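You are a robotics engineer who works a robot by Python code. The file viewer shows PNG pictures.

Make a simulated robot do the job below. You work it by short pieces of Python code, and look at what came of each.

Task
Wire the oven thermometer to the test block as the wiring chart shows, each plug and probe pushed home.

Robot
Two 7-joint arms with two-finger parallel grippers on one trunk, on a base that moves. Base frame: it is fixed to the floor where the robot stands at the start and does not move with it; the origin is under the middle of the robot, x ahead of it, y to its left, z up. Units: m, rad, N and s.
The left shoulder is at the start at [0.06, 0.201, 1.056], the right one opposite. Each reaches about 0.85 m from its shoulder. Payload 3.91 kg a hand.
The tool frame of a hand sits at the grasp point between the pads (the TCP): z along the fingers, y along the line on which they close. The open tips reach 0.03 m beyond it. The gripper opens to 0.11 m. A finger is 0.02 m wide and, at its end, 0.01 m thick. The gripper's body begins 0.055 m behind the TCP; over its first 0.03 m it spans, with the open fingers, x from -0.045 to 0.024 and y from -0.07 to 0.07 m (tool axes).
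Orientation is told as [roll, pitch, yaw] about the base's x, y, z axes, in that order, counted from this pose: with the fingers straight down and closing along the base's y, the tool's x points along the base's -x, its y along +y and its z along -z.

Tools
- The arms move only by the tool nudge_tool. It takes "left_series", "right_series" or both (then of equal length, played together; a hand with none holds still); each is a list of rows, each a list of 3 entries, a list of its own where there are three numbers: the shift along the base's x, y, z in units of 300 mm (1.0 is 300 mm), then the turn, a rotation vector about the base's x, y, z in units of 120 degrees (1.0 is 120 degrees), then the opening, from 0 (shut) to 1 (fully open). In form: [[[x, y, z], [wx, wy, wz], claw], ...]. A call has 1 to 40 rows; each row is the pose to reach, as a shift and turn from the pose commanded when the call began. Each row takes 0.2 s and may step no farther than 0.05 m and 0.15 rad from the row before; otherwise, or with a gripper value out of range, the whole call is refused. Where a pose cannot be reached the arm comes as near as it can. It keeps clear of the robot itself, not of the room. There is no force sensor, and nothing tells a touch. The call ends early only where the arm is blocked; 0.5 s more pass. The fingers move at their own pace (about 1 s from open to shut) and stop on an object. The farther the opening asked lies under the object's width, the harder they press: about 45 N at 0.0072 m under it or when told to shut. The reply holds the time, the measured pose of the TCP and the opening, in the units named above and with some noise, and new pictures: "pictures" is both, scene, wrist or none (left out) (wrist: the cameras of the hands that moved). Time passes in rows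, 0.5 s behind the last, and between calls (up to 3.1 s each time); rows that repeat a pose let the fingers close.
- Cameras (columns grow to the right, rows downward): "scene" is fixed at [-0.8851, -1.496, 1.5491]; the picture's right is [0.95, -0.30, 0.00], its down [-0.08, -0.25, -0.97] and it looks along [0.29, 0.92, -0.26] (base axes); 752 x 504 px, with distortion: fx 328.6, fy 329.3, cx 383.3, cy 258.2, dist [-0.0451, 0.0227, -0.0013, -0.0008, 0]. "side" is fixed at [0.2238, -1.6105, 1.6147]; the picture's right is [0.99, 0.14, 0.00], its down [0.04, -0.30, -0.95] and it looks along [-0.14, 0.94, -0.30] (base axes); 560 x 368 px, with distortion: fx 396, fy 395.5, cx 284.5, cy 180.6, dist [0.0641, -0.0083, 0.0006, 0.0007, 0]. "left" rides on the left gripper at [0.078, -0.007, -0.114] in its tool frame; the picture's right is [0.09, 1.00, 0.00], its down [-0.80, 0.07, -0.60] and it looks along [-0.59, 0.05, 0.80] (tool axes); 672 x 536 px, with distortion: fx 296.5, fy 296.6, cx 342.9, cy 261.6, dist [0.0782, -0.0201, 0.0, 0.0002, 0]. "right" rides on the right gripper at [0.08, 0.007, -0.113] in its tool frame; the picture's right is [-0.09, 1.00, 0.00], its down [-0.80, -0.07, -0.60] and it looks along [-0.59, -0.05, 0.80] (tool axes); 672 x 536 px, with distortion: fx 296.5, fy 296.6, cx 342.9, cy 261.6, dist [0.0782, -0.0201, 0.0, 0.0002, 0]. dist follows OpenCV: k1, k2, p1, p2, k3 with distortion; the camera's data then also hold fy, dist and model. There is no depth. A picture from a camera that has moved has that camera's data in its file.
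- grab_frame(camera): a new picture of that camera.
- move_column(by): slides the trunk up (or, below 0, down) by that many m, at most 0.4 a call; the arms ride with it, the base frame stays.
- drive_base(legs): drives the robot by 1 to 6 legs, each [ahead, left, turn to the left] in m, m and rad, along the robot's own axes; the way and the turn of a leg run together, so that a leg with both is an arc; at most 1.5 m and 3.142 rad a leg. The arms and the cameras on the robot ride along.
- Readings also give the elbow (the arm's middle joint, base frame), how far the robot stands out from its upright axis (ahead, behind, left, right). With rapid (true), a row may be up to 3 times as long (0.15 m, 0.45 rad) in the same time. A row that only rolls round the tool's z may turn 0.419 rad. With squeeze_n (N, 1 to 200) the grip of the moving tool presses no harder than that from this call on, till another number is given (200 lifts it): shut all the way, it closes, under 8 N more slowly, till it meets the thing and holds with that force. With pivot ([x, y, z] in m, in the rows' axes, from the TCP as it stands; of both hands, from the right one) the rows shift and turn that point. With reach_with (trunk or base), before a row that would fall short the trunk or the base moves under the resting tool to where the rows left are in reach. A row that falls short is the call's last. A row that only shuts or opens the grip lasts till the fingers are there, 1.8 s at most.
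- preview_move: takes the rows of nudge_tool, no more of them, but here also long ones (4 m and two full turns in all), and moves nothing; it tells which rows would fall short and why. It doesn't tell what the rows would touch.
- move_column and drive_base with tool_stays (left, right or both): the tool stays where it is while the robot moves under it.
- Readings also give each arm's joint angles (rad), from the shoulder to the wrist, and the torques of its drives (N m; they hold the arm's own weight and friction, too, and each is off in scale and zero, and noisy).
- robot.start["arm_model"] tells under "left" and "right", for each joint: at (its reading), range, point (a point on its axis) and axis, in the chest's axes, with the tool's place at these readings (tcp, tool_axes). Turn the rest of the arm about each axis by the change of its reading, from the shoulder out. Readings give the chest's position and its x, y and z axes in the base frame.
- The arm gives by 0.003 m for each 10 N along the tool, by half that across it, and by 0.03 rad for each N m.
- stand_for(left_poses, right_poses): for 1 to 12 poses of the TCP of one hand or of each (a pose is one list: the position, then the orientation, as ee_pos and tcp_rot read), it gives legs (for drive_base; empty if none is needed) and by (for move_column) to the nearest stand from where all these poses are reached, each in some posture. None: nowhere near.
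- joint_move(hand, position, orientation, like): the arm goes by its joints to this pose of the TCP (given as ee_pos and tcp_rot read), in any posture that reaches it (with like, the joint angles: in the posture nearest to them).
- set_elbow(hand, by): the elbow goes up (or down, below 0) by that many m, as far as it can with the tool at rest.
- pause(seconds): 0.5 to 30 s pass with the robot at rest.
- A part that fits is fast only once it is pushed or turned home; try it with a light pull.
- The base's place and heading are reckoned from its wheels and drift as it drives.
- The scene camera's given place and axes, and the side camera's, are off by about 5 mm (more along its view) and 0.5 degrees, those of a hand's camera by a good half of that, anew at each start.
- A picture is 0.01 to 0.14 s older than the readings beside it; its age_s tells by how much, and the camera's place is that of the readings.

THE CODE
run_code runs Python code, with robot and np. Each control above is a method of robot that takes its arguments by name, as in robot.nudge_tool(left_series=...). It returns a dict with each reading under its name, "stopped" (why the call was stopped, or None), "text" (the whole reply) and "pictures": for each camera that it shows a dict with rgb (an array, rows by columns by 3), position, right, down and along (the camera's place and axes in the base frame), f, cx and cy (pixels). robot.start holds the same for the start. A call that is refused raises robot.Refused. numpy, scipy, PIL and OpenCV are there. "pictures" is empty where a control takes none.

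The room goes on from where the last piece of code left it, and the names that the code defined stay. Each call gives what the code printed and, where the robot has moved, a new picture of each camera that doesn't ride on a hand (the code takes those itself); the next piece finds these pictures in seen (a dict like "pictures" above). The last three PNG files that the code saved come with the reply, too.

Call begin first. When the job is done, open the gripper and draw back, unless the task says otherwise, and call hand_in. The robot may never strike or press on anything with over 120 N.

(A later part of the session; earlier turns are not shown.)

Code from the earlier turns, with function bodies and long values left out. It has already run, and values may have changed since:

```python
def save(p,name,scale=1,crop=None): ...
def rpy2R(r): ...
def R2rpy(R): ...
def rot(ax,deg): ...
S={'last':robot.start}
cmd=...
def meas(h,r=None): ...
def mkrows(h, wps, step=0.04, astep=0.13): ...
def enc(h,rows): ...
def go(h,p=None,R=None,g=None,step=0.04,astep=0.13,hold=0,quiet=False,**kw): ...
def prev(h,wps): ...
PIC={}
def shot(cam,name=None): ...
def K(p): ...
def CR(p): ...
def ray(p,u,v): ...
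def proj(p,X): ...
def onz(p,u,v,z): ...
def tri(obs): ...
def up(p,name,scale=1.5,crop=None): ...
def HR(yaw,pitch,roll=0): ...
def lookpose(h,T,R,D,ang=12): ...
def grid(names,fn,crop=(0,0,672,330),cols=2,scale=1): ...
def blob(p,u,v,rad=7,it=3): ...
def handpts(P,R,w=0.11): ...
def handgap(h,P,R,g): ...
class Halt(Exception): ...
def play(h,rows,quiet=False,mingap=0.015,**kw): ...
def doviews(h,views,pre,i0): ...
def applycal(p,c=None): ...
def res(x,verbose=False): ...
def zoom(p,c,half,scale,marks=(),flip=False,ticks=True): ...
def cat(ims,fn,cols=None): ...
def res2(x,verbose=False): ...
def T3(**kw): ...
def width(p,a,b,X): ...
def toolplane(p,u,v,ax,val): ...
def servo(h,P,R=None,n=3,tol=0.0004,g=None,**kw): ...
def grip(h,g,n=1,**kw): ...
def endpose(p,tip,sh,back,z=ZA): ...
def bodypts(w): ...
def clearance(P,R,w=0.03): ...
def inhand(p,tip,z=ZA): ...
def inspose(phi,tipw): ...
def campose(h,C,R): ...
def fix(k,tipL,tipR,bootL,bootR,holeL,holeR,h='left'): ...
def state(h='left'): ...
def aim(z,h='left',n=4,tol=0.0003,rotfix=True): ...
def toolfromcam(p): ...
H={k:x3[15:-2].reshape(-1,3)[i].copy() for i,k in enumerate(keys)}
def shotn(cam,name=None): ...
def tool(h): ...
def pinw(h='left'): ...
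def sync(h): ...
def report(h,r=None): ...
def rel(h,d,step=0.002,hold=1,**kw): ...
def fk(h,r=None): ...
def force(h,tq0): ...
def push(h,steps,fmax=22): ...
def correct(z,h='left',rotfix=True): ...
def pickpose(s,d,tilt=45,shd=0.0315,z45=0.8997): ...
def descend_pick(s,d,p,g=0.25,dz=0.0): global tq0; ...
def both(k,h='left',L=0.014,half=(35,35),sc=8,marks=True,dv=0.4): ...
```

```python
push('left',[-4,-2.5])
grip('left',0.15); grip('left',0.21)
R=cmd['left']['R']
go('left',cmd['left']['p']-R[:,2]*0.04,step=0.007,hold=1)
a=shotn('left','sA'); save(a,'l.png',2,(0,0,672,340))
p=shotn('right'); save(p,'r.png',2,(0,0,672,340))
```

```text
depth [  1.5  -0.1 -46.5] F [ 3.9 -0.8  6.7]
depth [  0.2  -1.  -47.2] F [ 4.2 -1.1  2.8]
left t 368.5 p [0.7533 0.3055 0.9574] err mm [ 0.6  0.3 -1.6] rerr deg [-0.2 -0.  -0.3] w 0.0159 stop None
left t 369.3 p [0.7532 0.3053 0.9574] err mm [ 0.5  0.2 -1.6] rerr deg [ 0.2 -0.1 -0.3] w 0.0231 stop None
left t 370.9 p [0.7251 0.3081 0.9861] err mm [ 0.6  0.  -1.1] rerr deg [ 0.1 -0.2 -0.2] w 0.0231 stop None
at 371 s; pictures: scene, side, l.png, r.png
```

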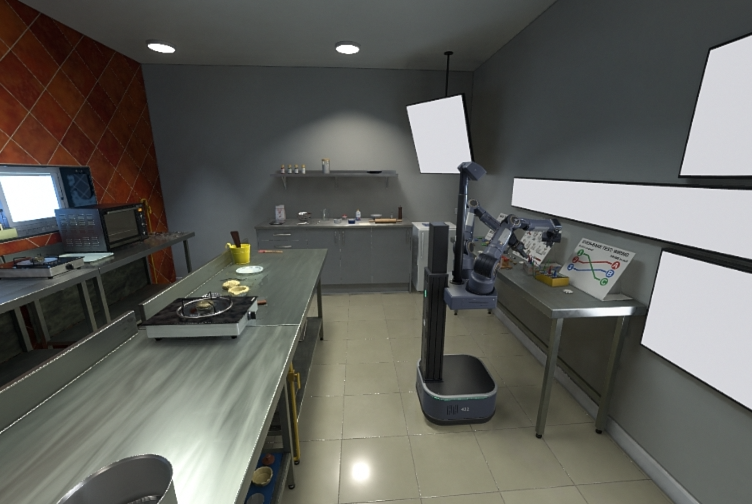

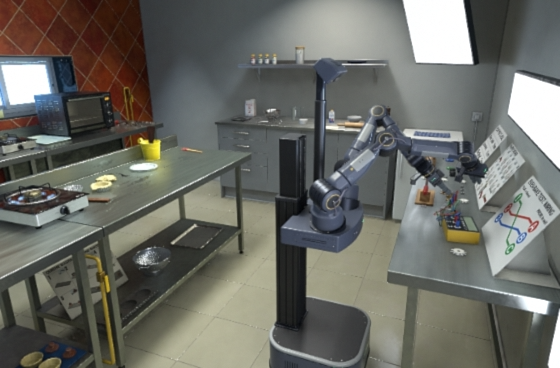

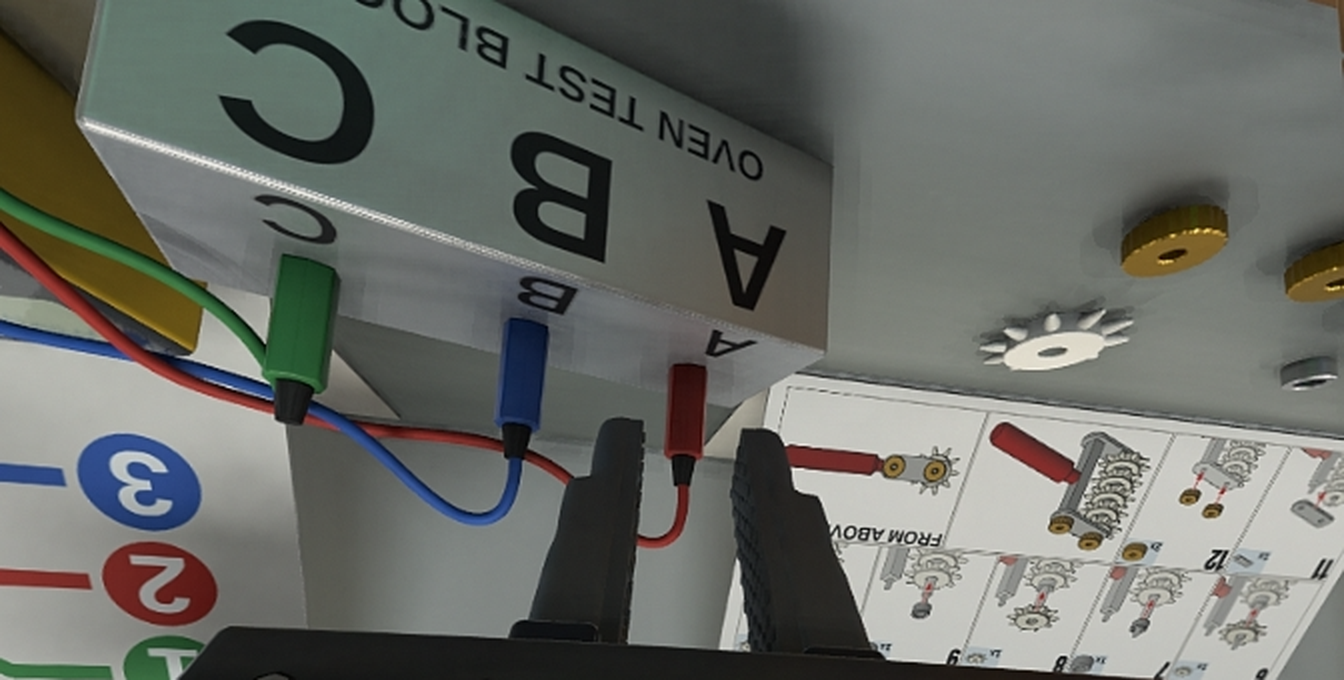

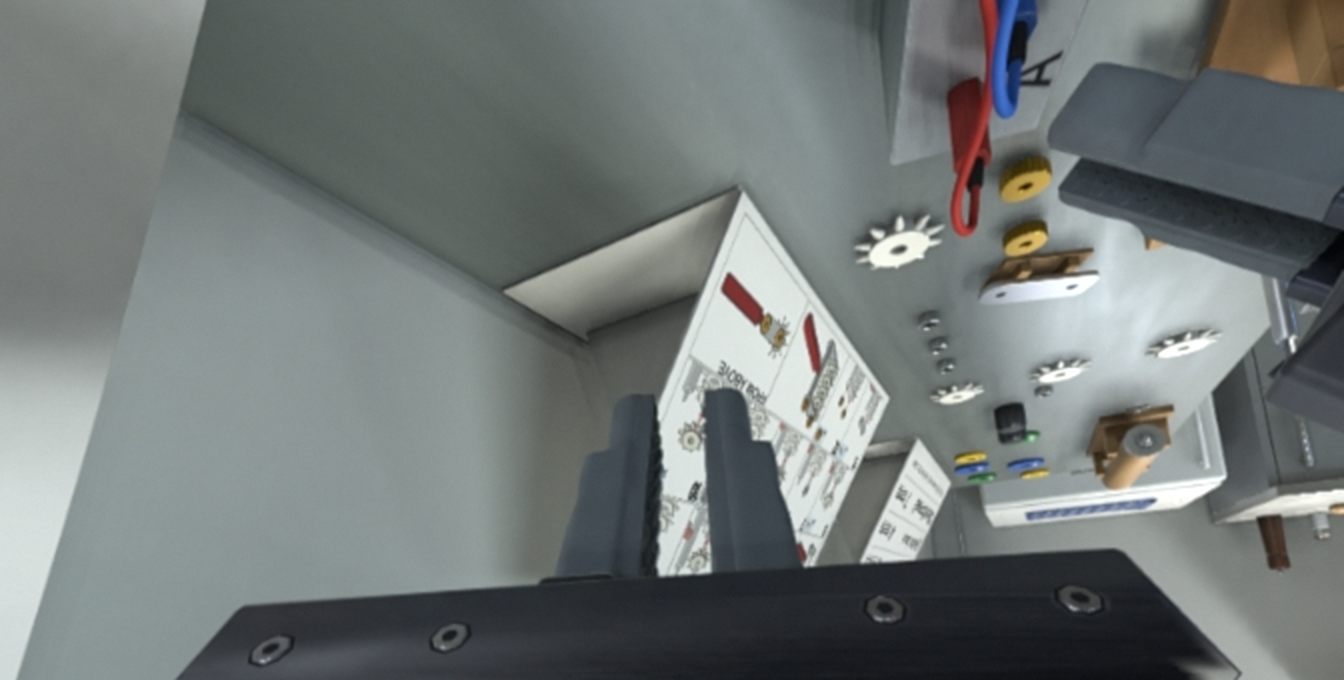

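```python
go('right',[0.70,0.04,1.16],HR(30,-35))
go('right',[0.52,-0.2,1.18],HR(-5,-40),1.0,hold=3)
p=shotn('right'); up(p,'r.png',1.5,(0,180,672,536))
go('right',[0.44,-0.24,1.19],HR(-13,0))
go('left',[0.66,0.29,1.04],None,step=0.02)
R=HR(-13,-55); P=campose('left',[0.46,0.17,1.03],R); go('left',P,R,1.0,step=0.025)
P=campose('left',[0.44,0.16,0.975],R); print(P,clearance(P,R))
go('left',P,R,step=0.015,hold=2)
p=shotn('left','fin'); save(p,'l.png',2,(0,60,672,340))
ims=[]
for k in '321CBA':
    uv=proj(p,[H[k],H[k]+[0,0,0.028],H[k]+[0,0,0.037]])
    ims.append(zoom(p,(uv[0]+uv[2])/2,(14,32),8,[(*u,'magenta') for u in uv],ticks=False))
cat(ims,'z.png')
```

```text
right t 372.4 p [0.7007 0.0395 1.1608] err mm [ 0.7 -0.5  0.8] rerr deg [-0.1 -0.1  0.3] w 0.0111 stop None
right t 374.7 p [ 0.5227 -0.1992  1.1777] err mm [ 2.7  0.8 -2.3] rerr deg [ 0.1 -0.1  0. ] w 0.11 stop None
right t 377.1 p [ 0.4418 -0.2403  1.187 ] err mm [ 1.8 -0.3 -3. ] rerr deg [-0.1 -0.1 -0.2] w 0.11 stop None
left t 379.3 p [0.6606 0.2908 1.0397] err mm [ 0.6  0.8 -0.3] rerr deg [ 0.1 -0.2 -0.2] w 0.0231 stop None
left t 381.1 p [0.599 0.146 1.028] err mm [ 2.9  0.3 -0.5] rerr deg [-0.   0.1 -0. ] w 0.1099 stop None
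[0.57615689 0.13574983 0.97350615] {'block': 0.157, 'therm': 0.17, 'jig': 0.214, 'jigh': 0.206, 'mast': 0.301, 'table': 0.11}
left t 382.3 p [0.5782 0.1368 0.9737] err mm [2.  1.  0.2] rerr deg [ 0.1  0.1 -0.1] w 0.1099 stop None
at 382 s; pictures: scene, side, r.png, l.png, z.png
```

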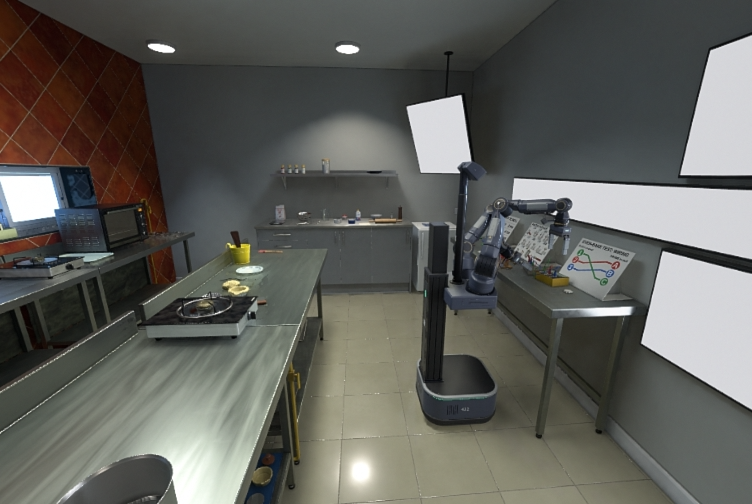

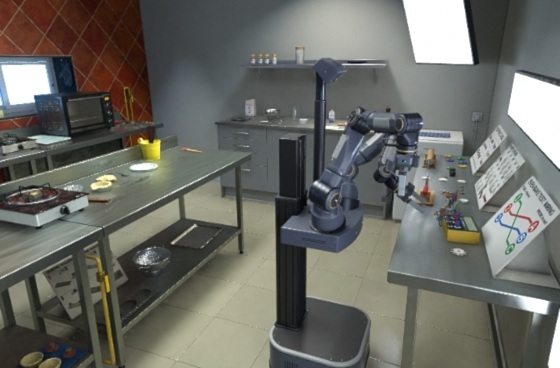

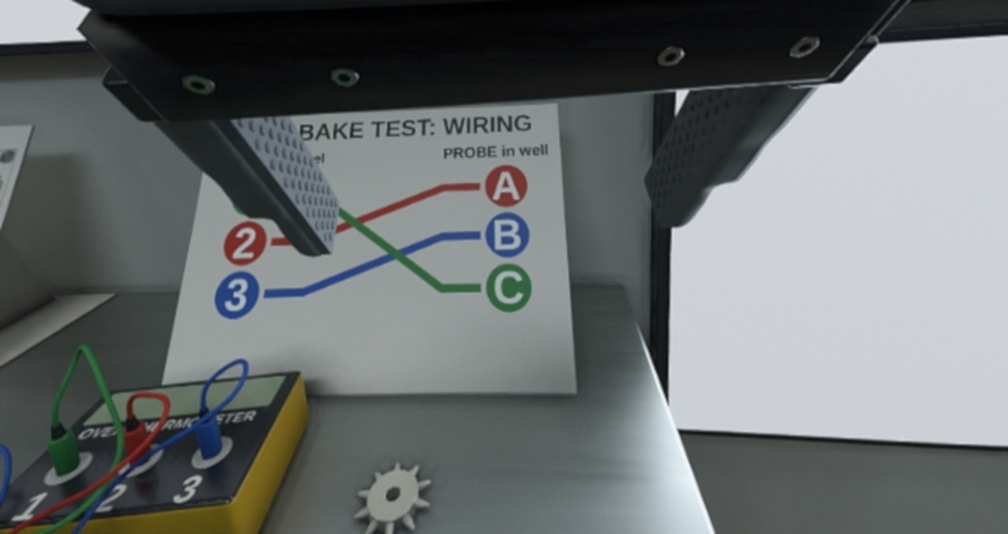

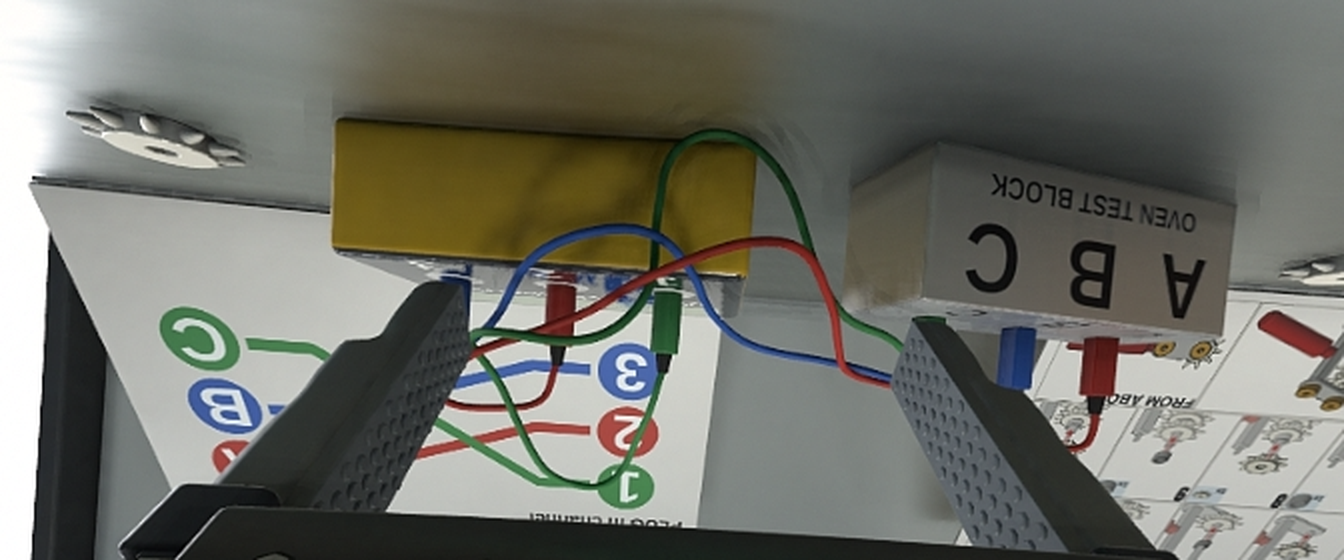

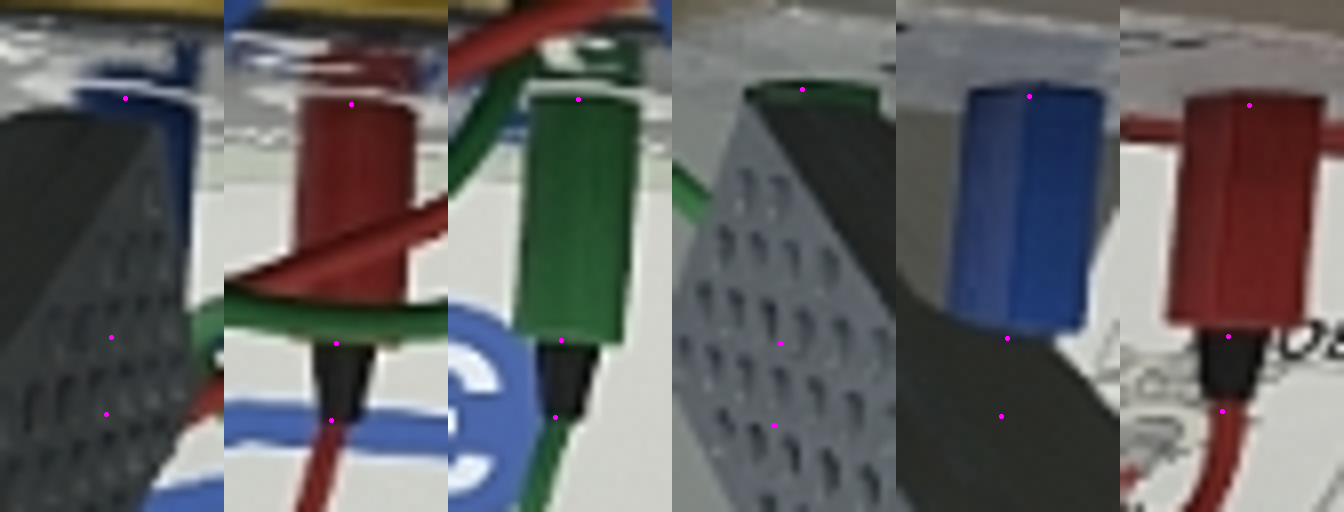

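```python
grip('left',0.72); go('left',hold=1)
p=shotn('left','fin2'); ims=[]
for k in '321CBA':
    uv=proj(p,[H[k],H[k]+[0,0,0.028],H[k]+[0,0,0.037]])
    ims.append(zoom(p,(uv[0]+uv[2])/2,(14,32),8,[(*u,'magenta') for u in uv],ticks=False))
grip('left',0.4); go('left',hold=1)
p=shotn('left','fin3')
for k in '321CBA':
    uv=proj(p,[H[k],H[k]+[0,0,0.028],H[k]+[0,0,0.037]])
    ims.append(zoom(p,(uv[0]+uv[2])/2,(14,32),8,[(*u,'magenta') for u in uv],ticks=False))
cat(ims,'z.png',6)
go('left',[0.55,0.17,1.10],HR(-13,-40),1.0,step=0.025)
go('left',[0.56,0.18,1.17],HR(-13,-20))
r=robot.pause(seconds=5); S['last']=r
p=shotn('left','end'); up(p,'l.png',2,(0,196,672,536))
print(r['left_grip_width'],r['right_grip_width'])
```

```text
left t 383.3 p [0.577  0.1364 0.9732] err mm [ 0.9  0.6 -0.3] rerr deg [-0.   0.1 -0.2] w 0.0791 stop None
left t 383.8 p [0.577  0.1364 0.9731] err mm [ 0.9  0.6 -0.4] rerr deg [-0.   0.1 -0.2] w 0.0791 stop None
left t 384.8 p [0.5775 0.1356 0.9728] err mm [ 1.3 -0.2 -0.7] rerr deg [-0.  -0.  -0.1] w 0.0442 stop None
left t 385.3 p [0.5775 0.1356 0.9729] err mm [ 1.3 -0.2 -0.6] rerr deg [-0.  -0.  -0.1] w 0.0442 stop None
left t 387.0 p [0.5514 0.1708 1.1019] err mm [1.4 0.8 1.9] rerr deg [-0.3 -0.  -0.2] w 0.1098 stop None
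left t 387.9 p [0.561  0.1826 1.1695] err mm [ 1.   2.6 -0.5] rerr deg [0.1 0.2 0.2] w 0.1098 stop None
0.1098 0.11
at 393 s; pictures: scene, side, z.png, l.png
```

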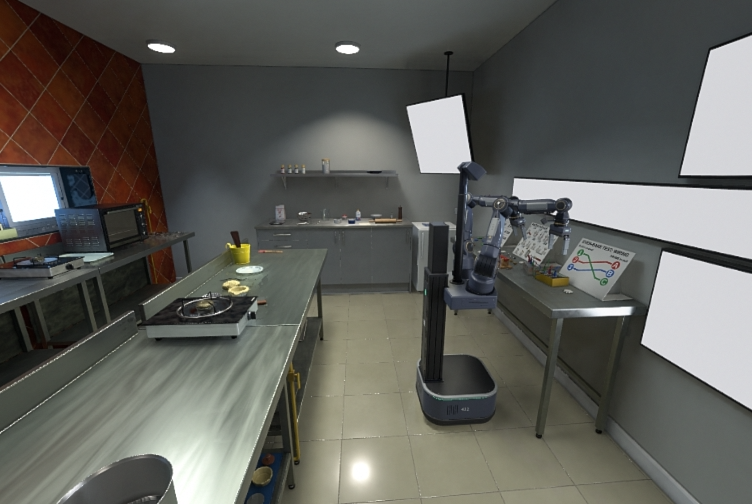

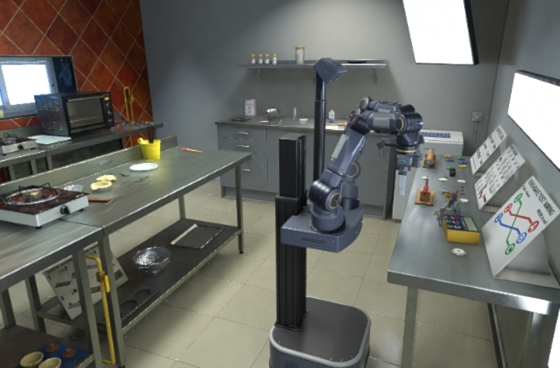

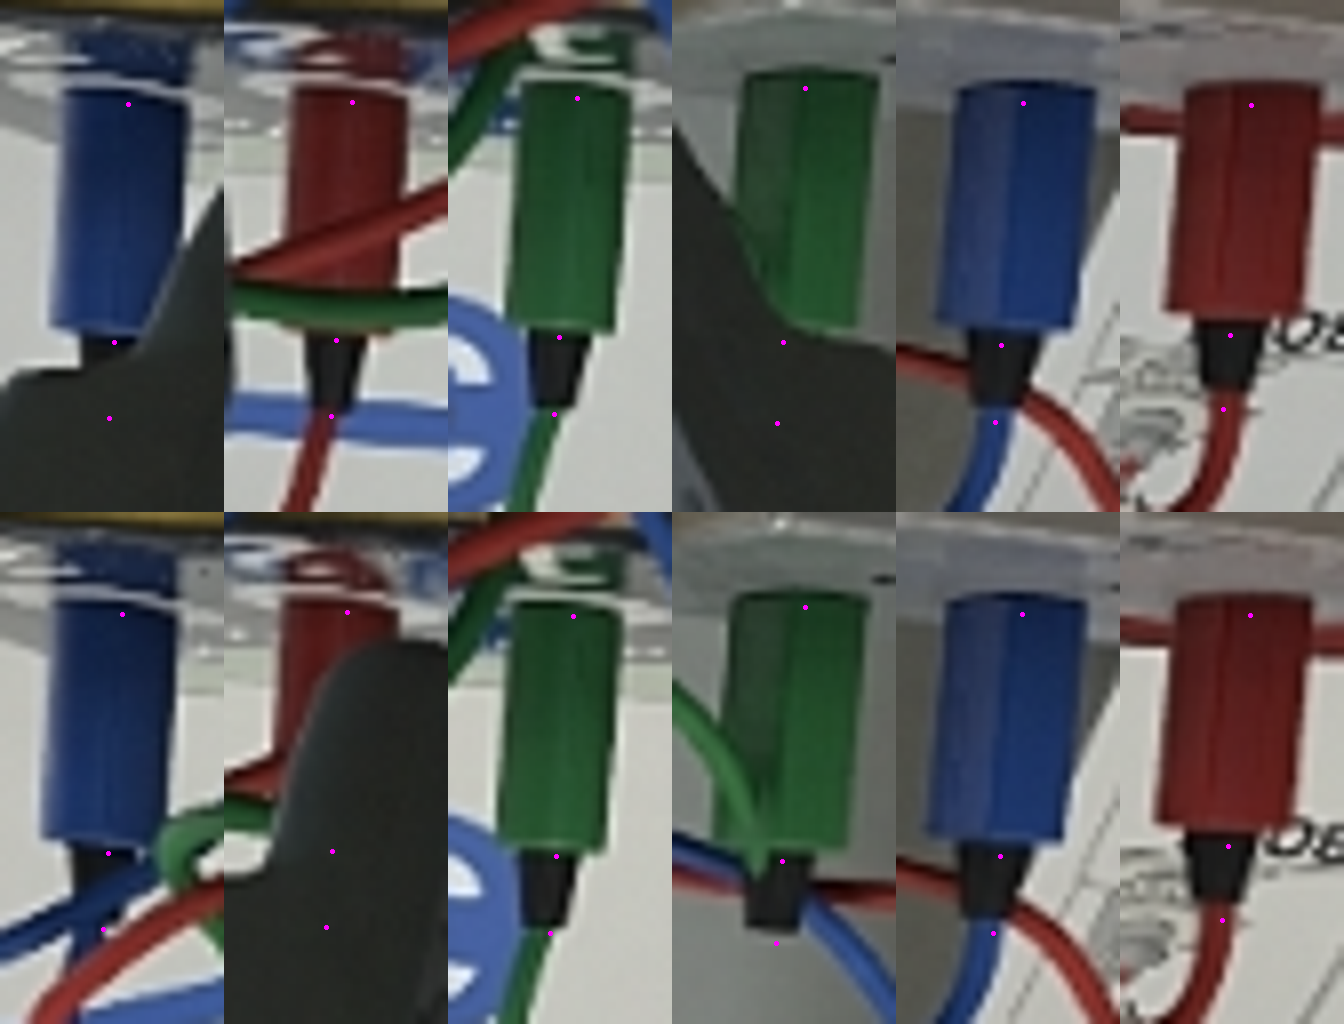

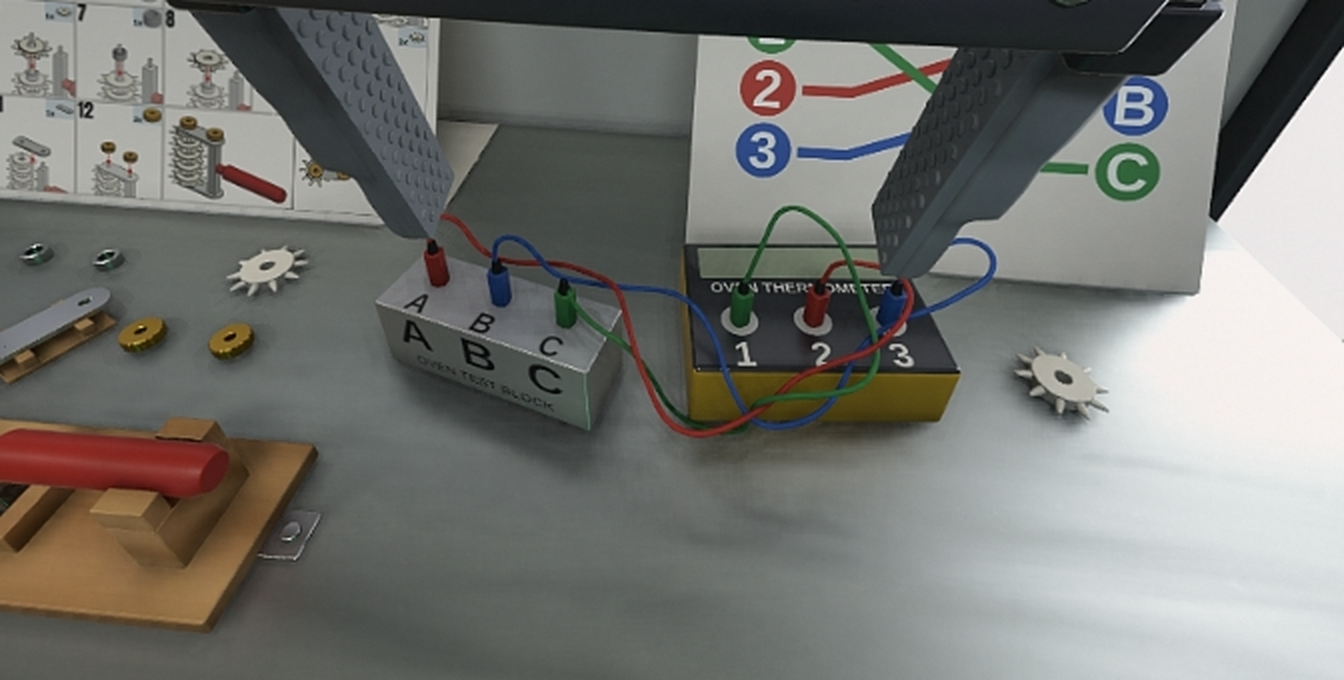

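Request:
hand_in()

```text
Handed in.
```

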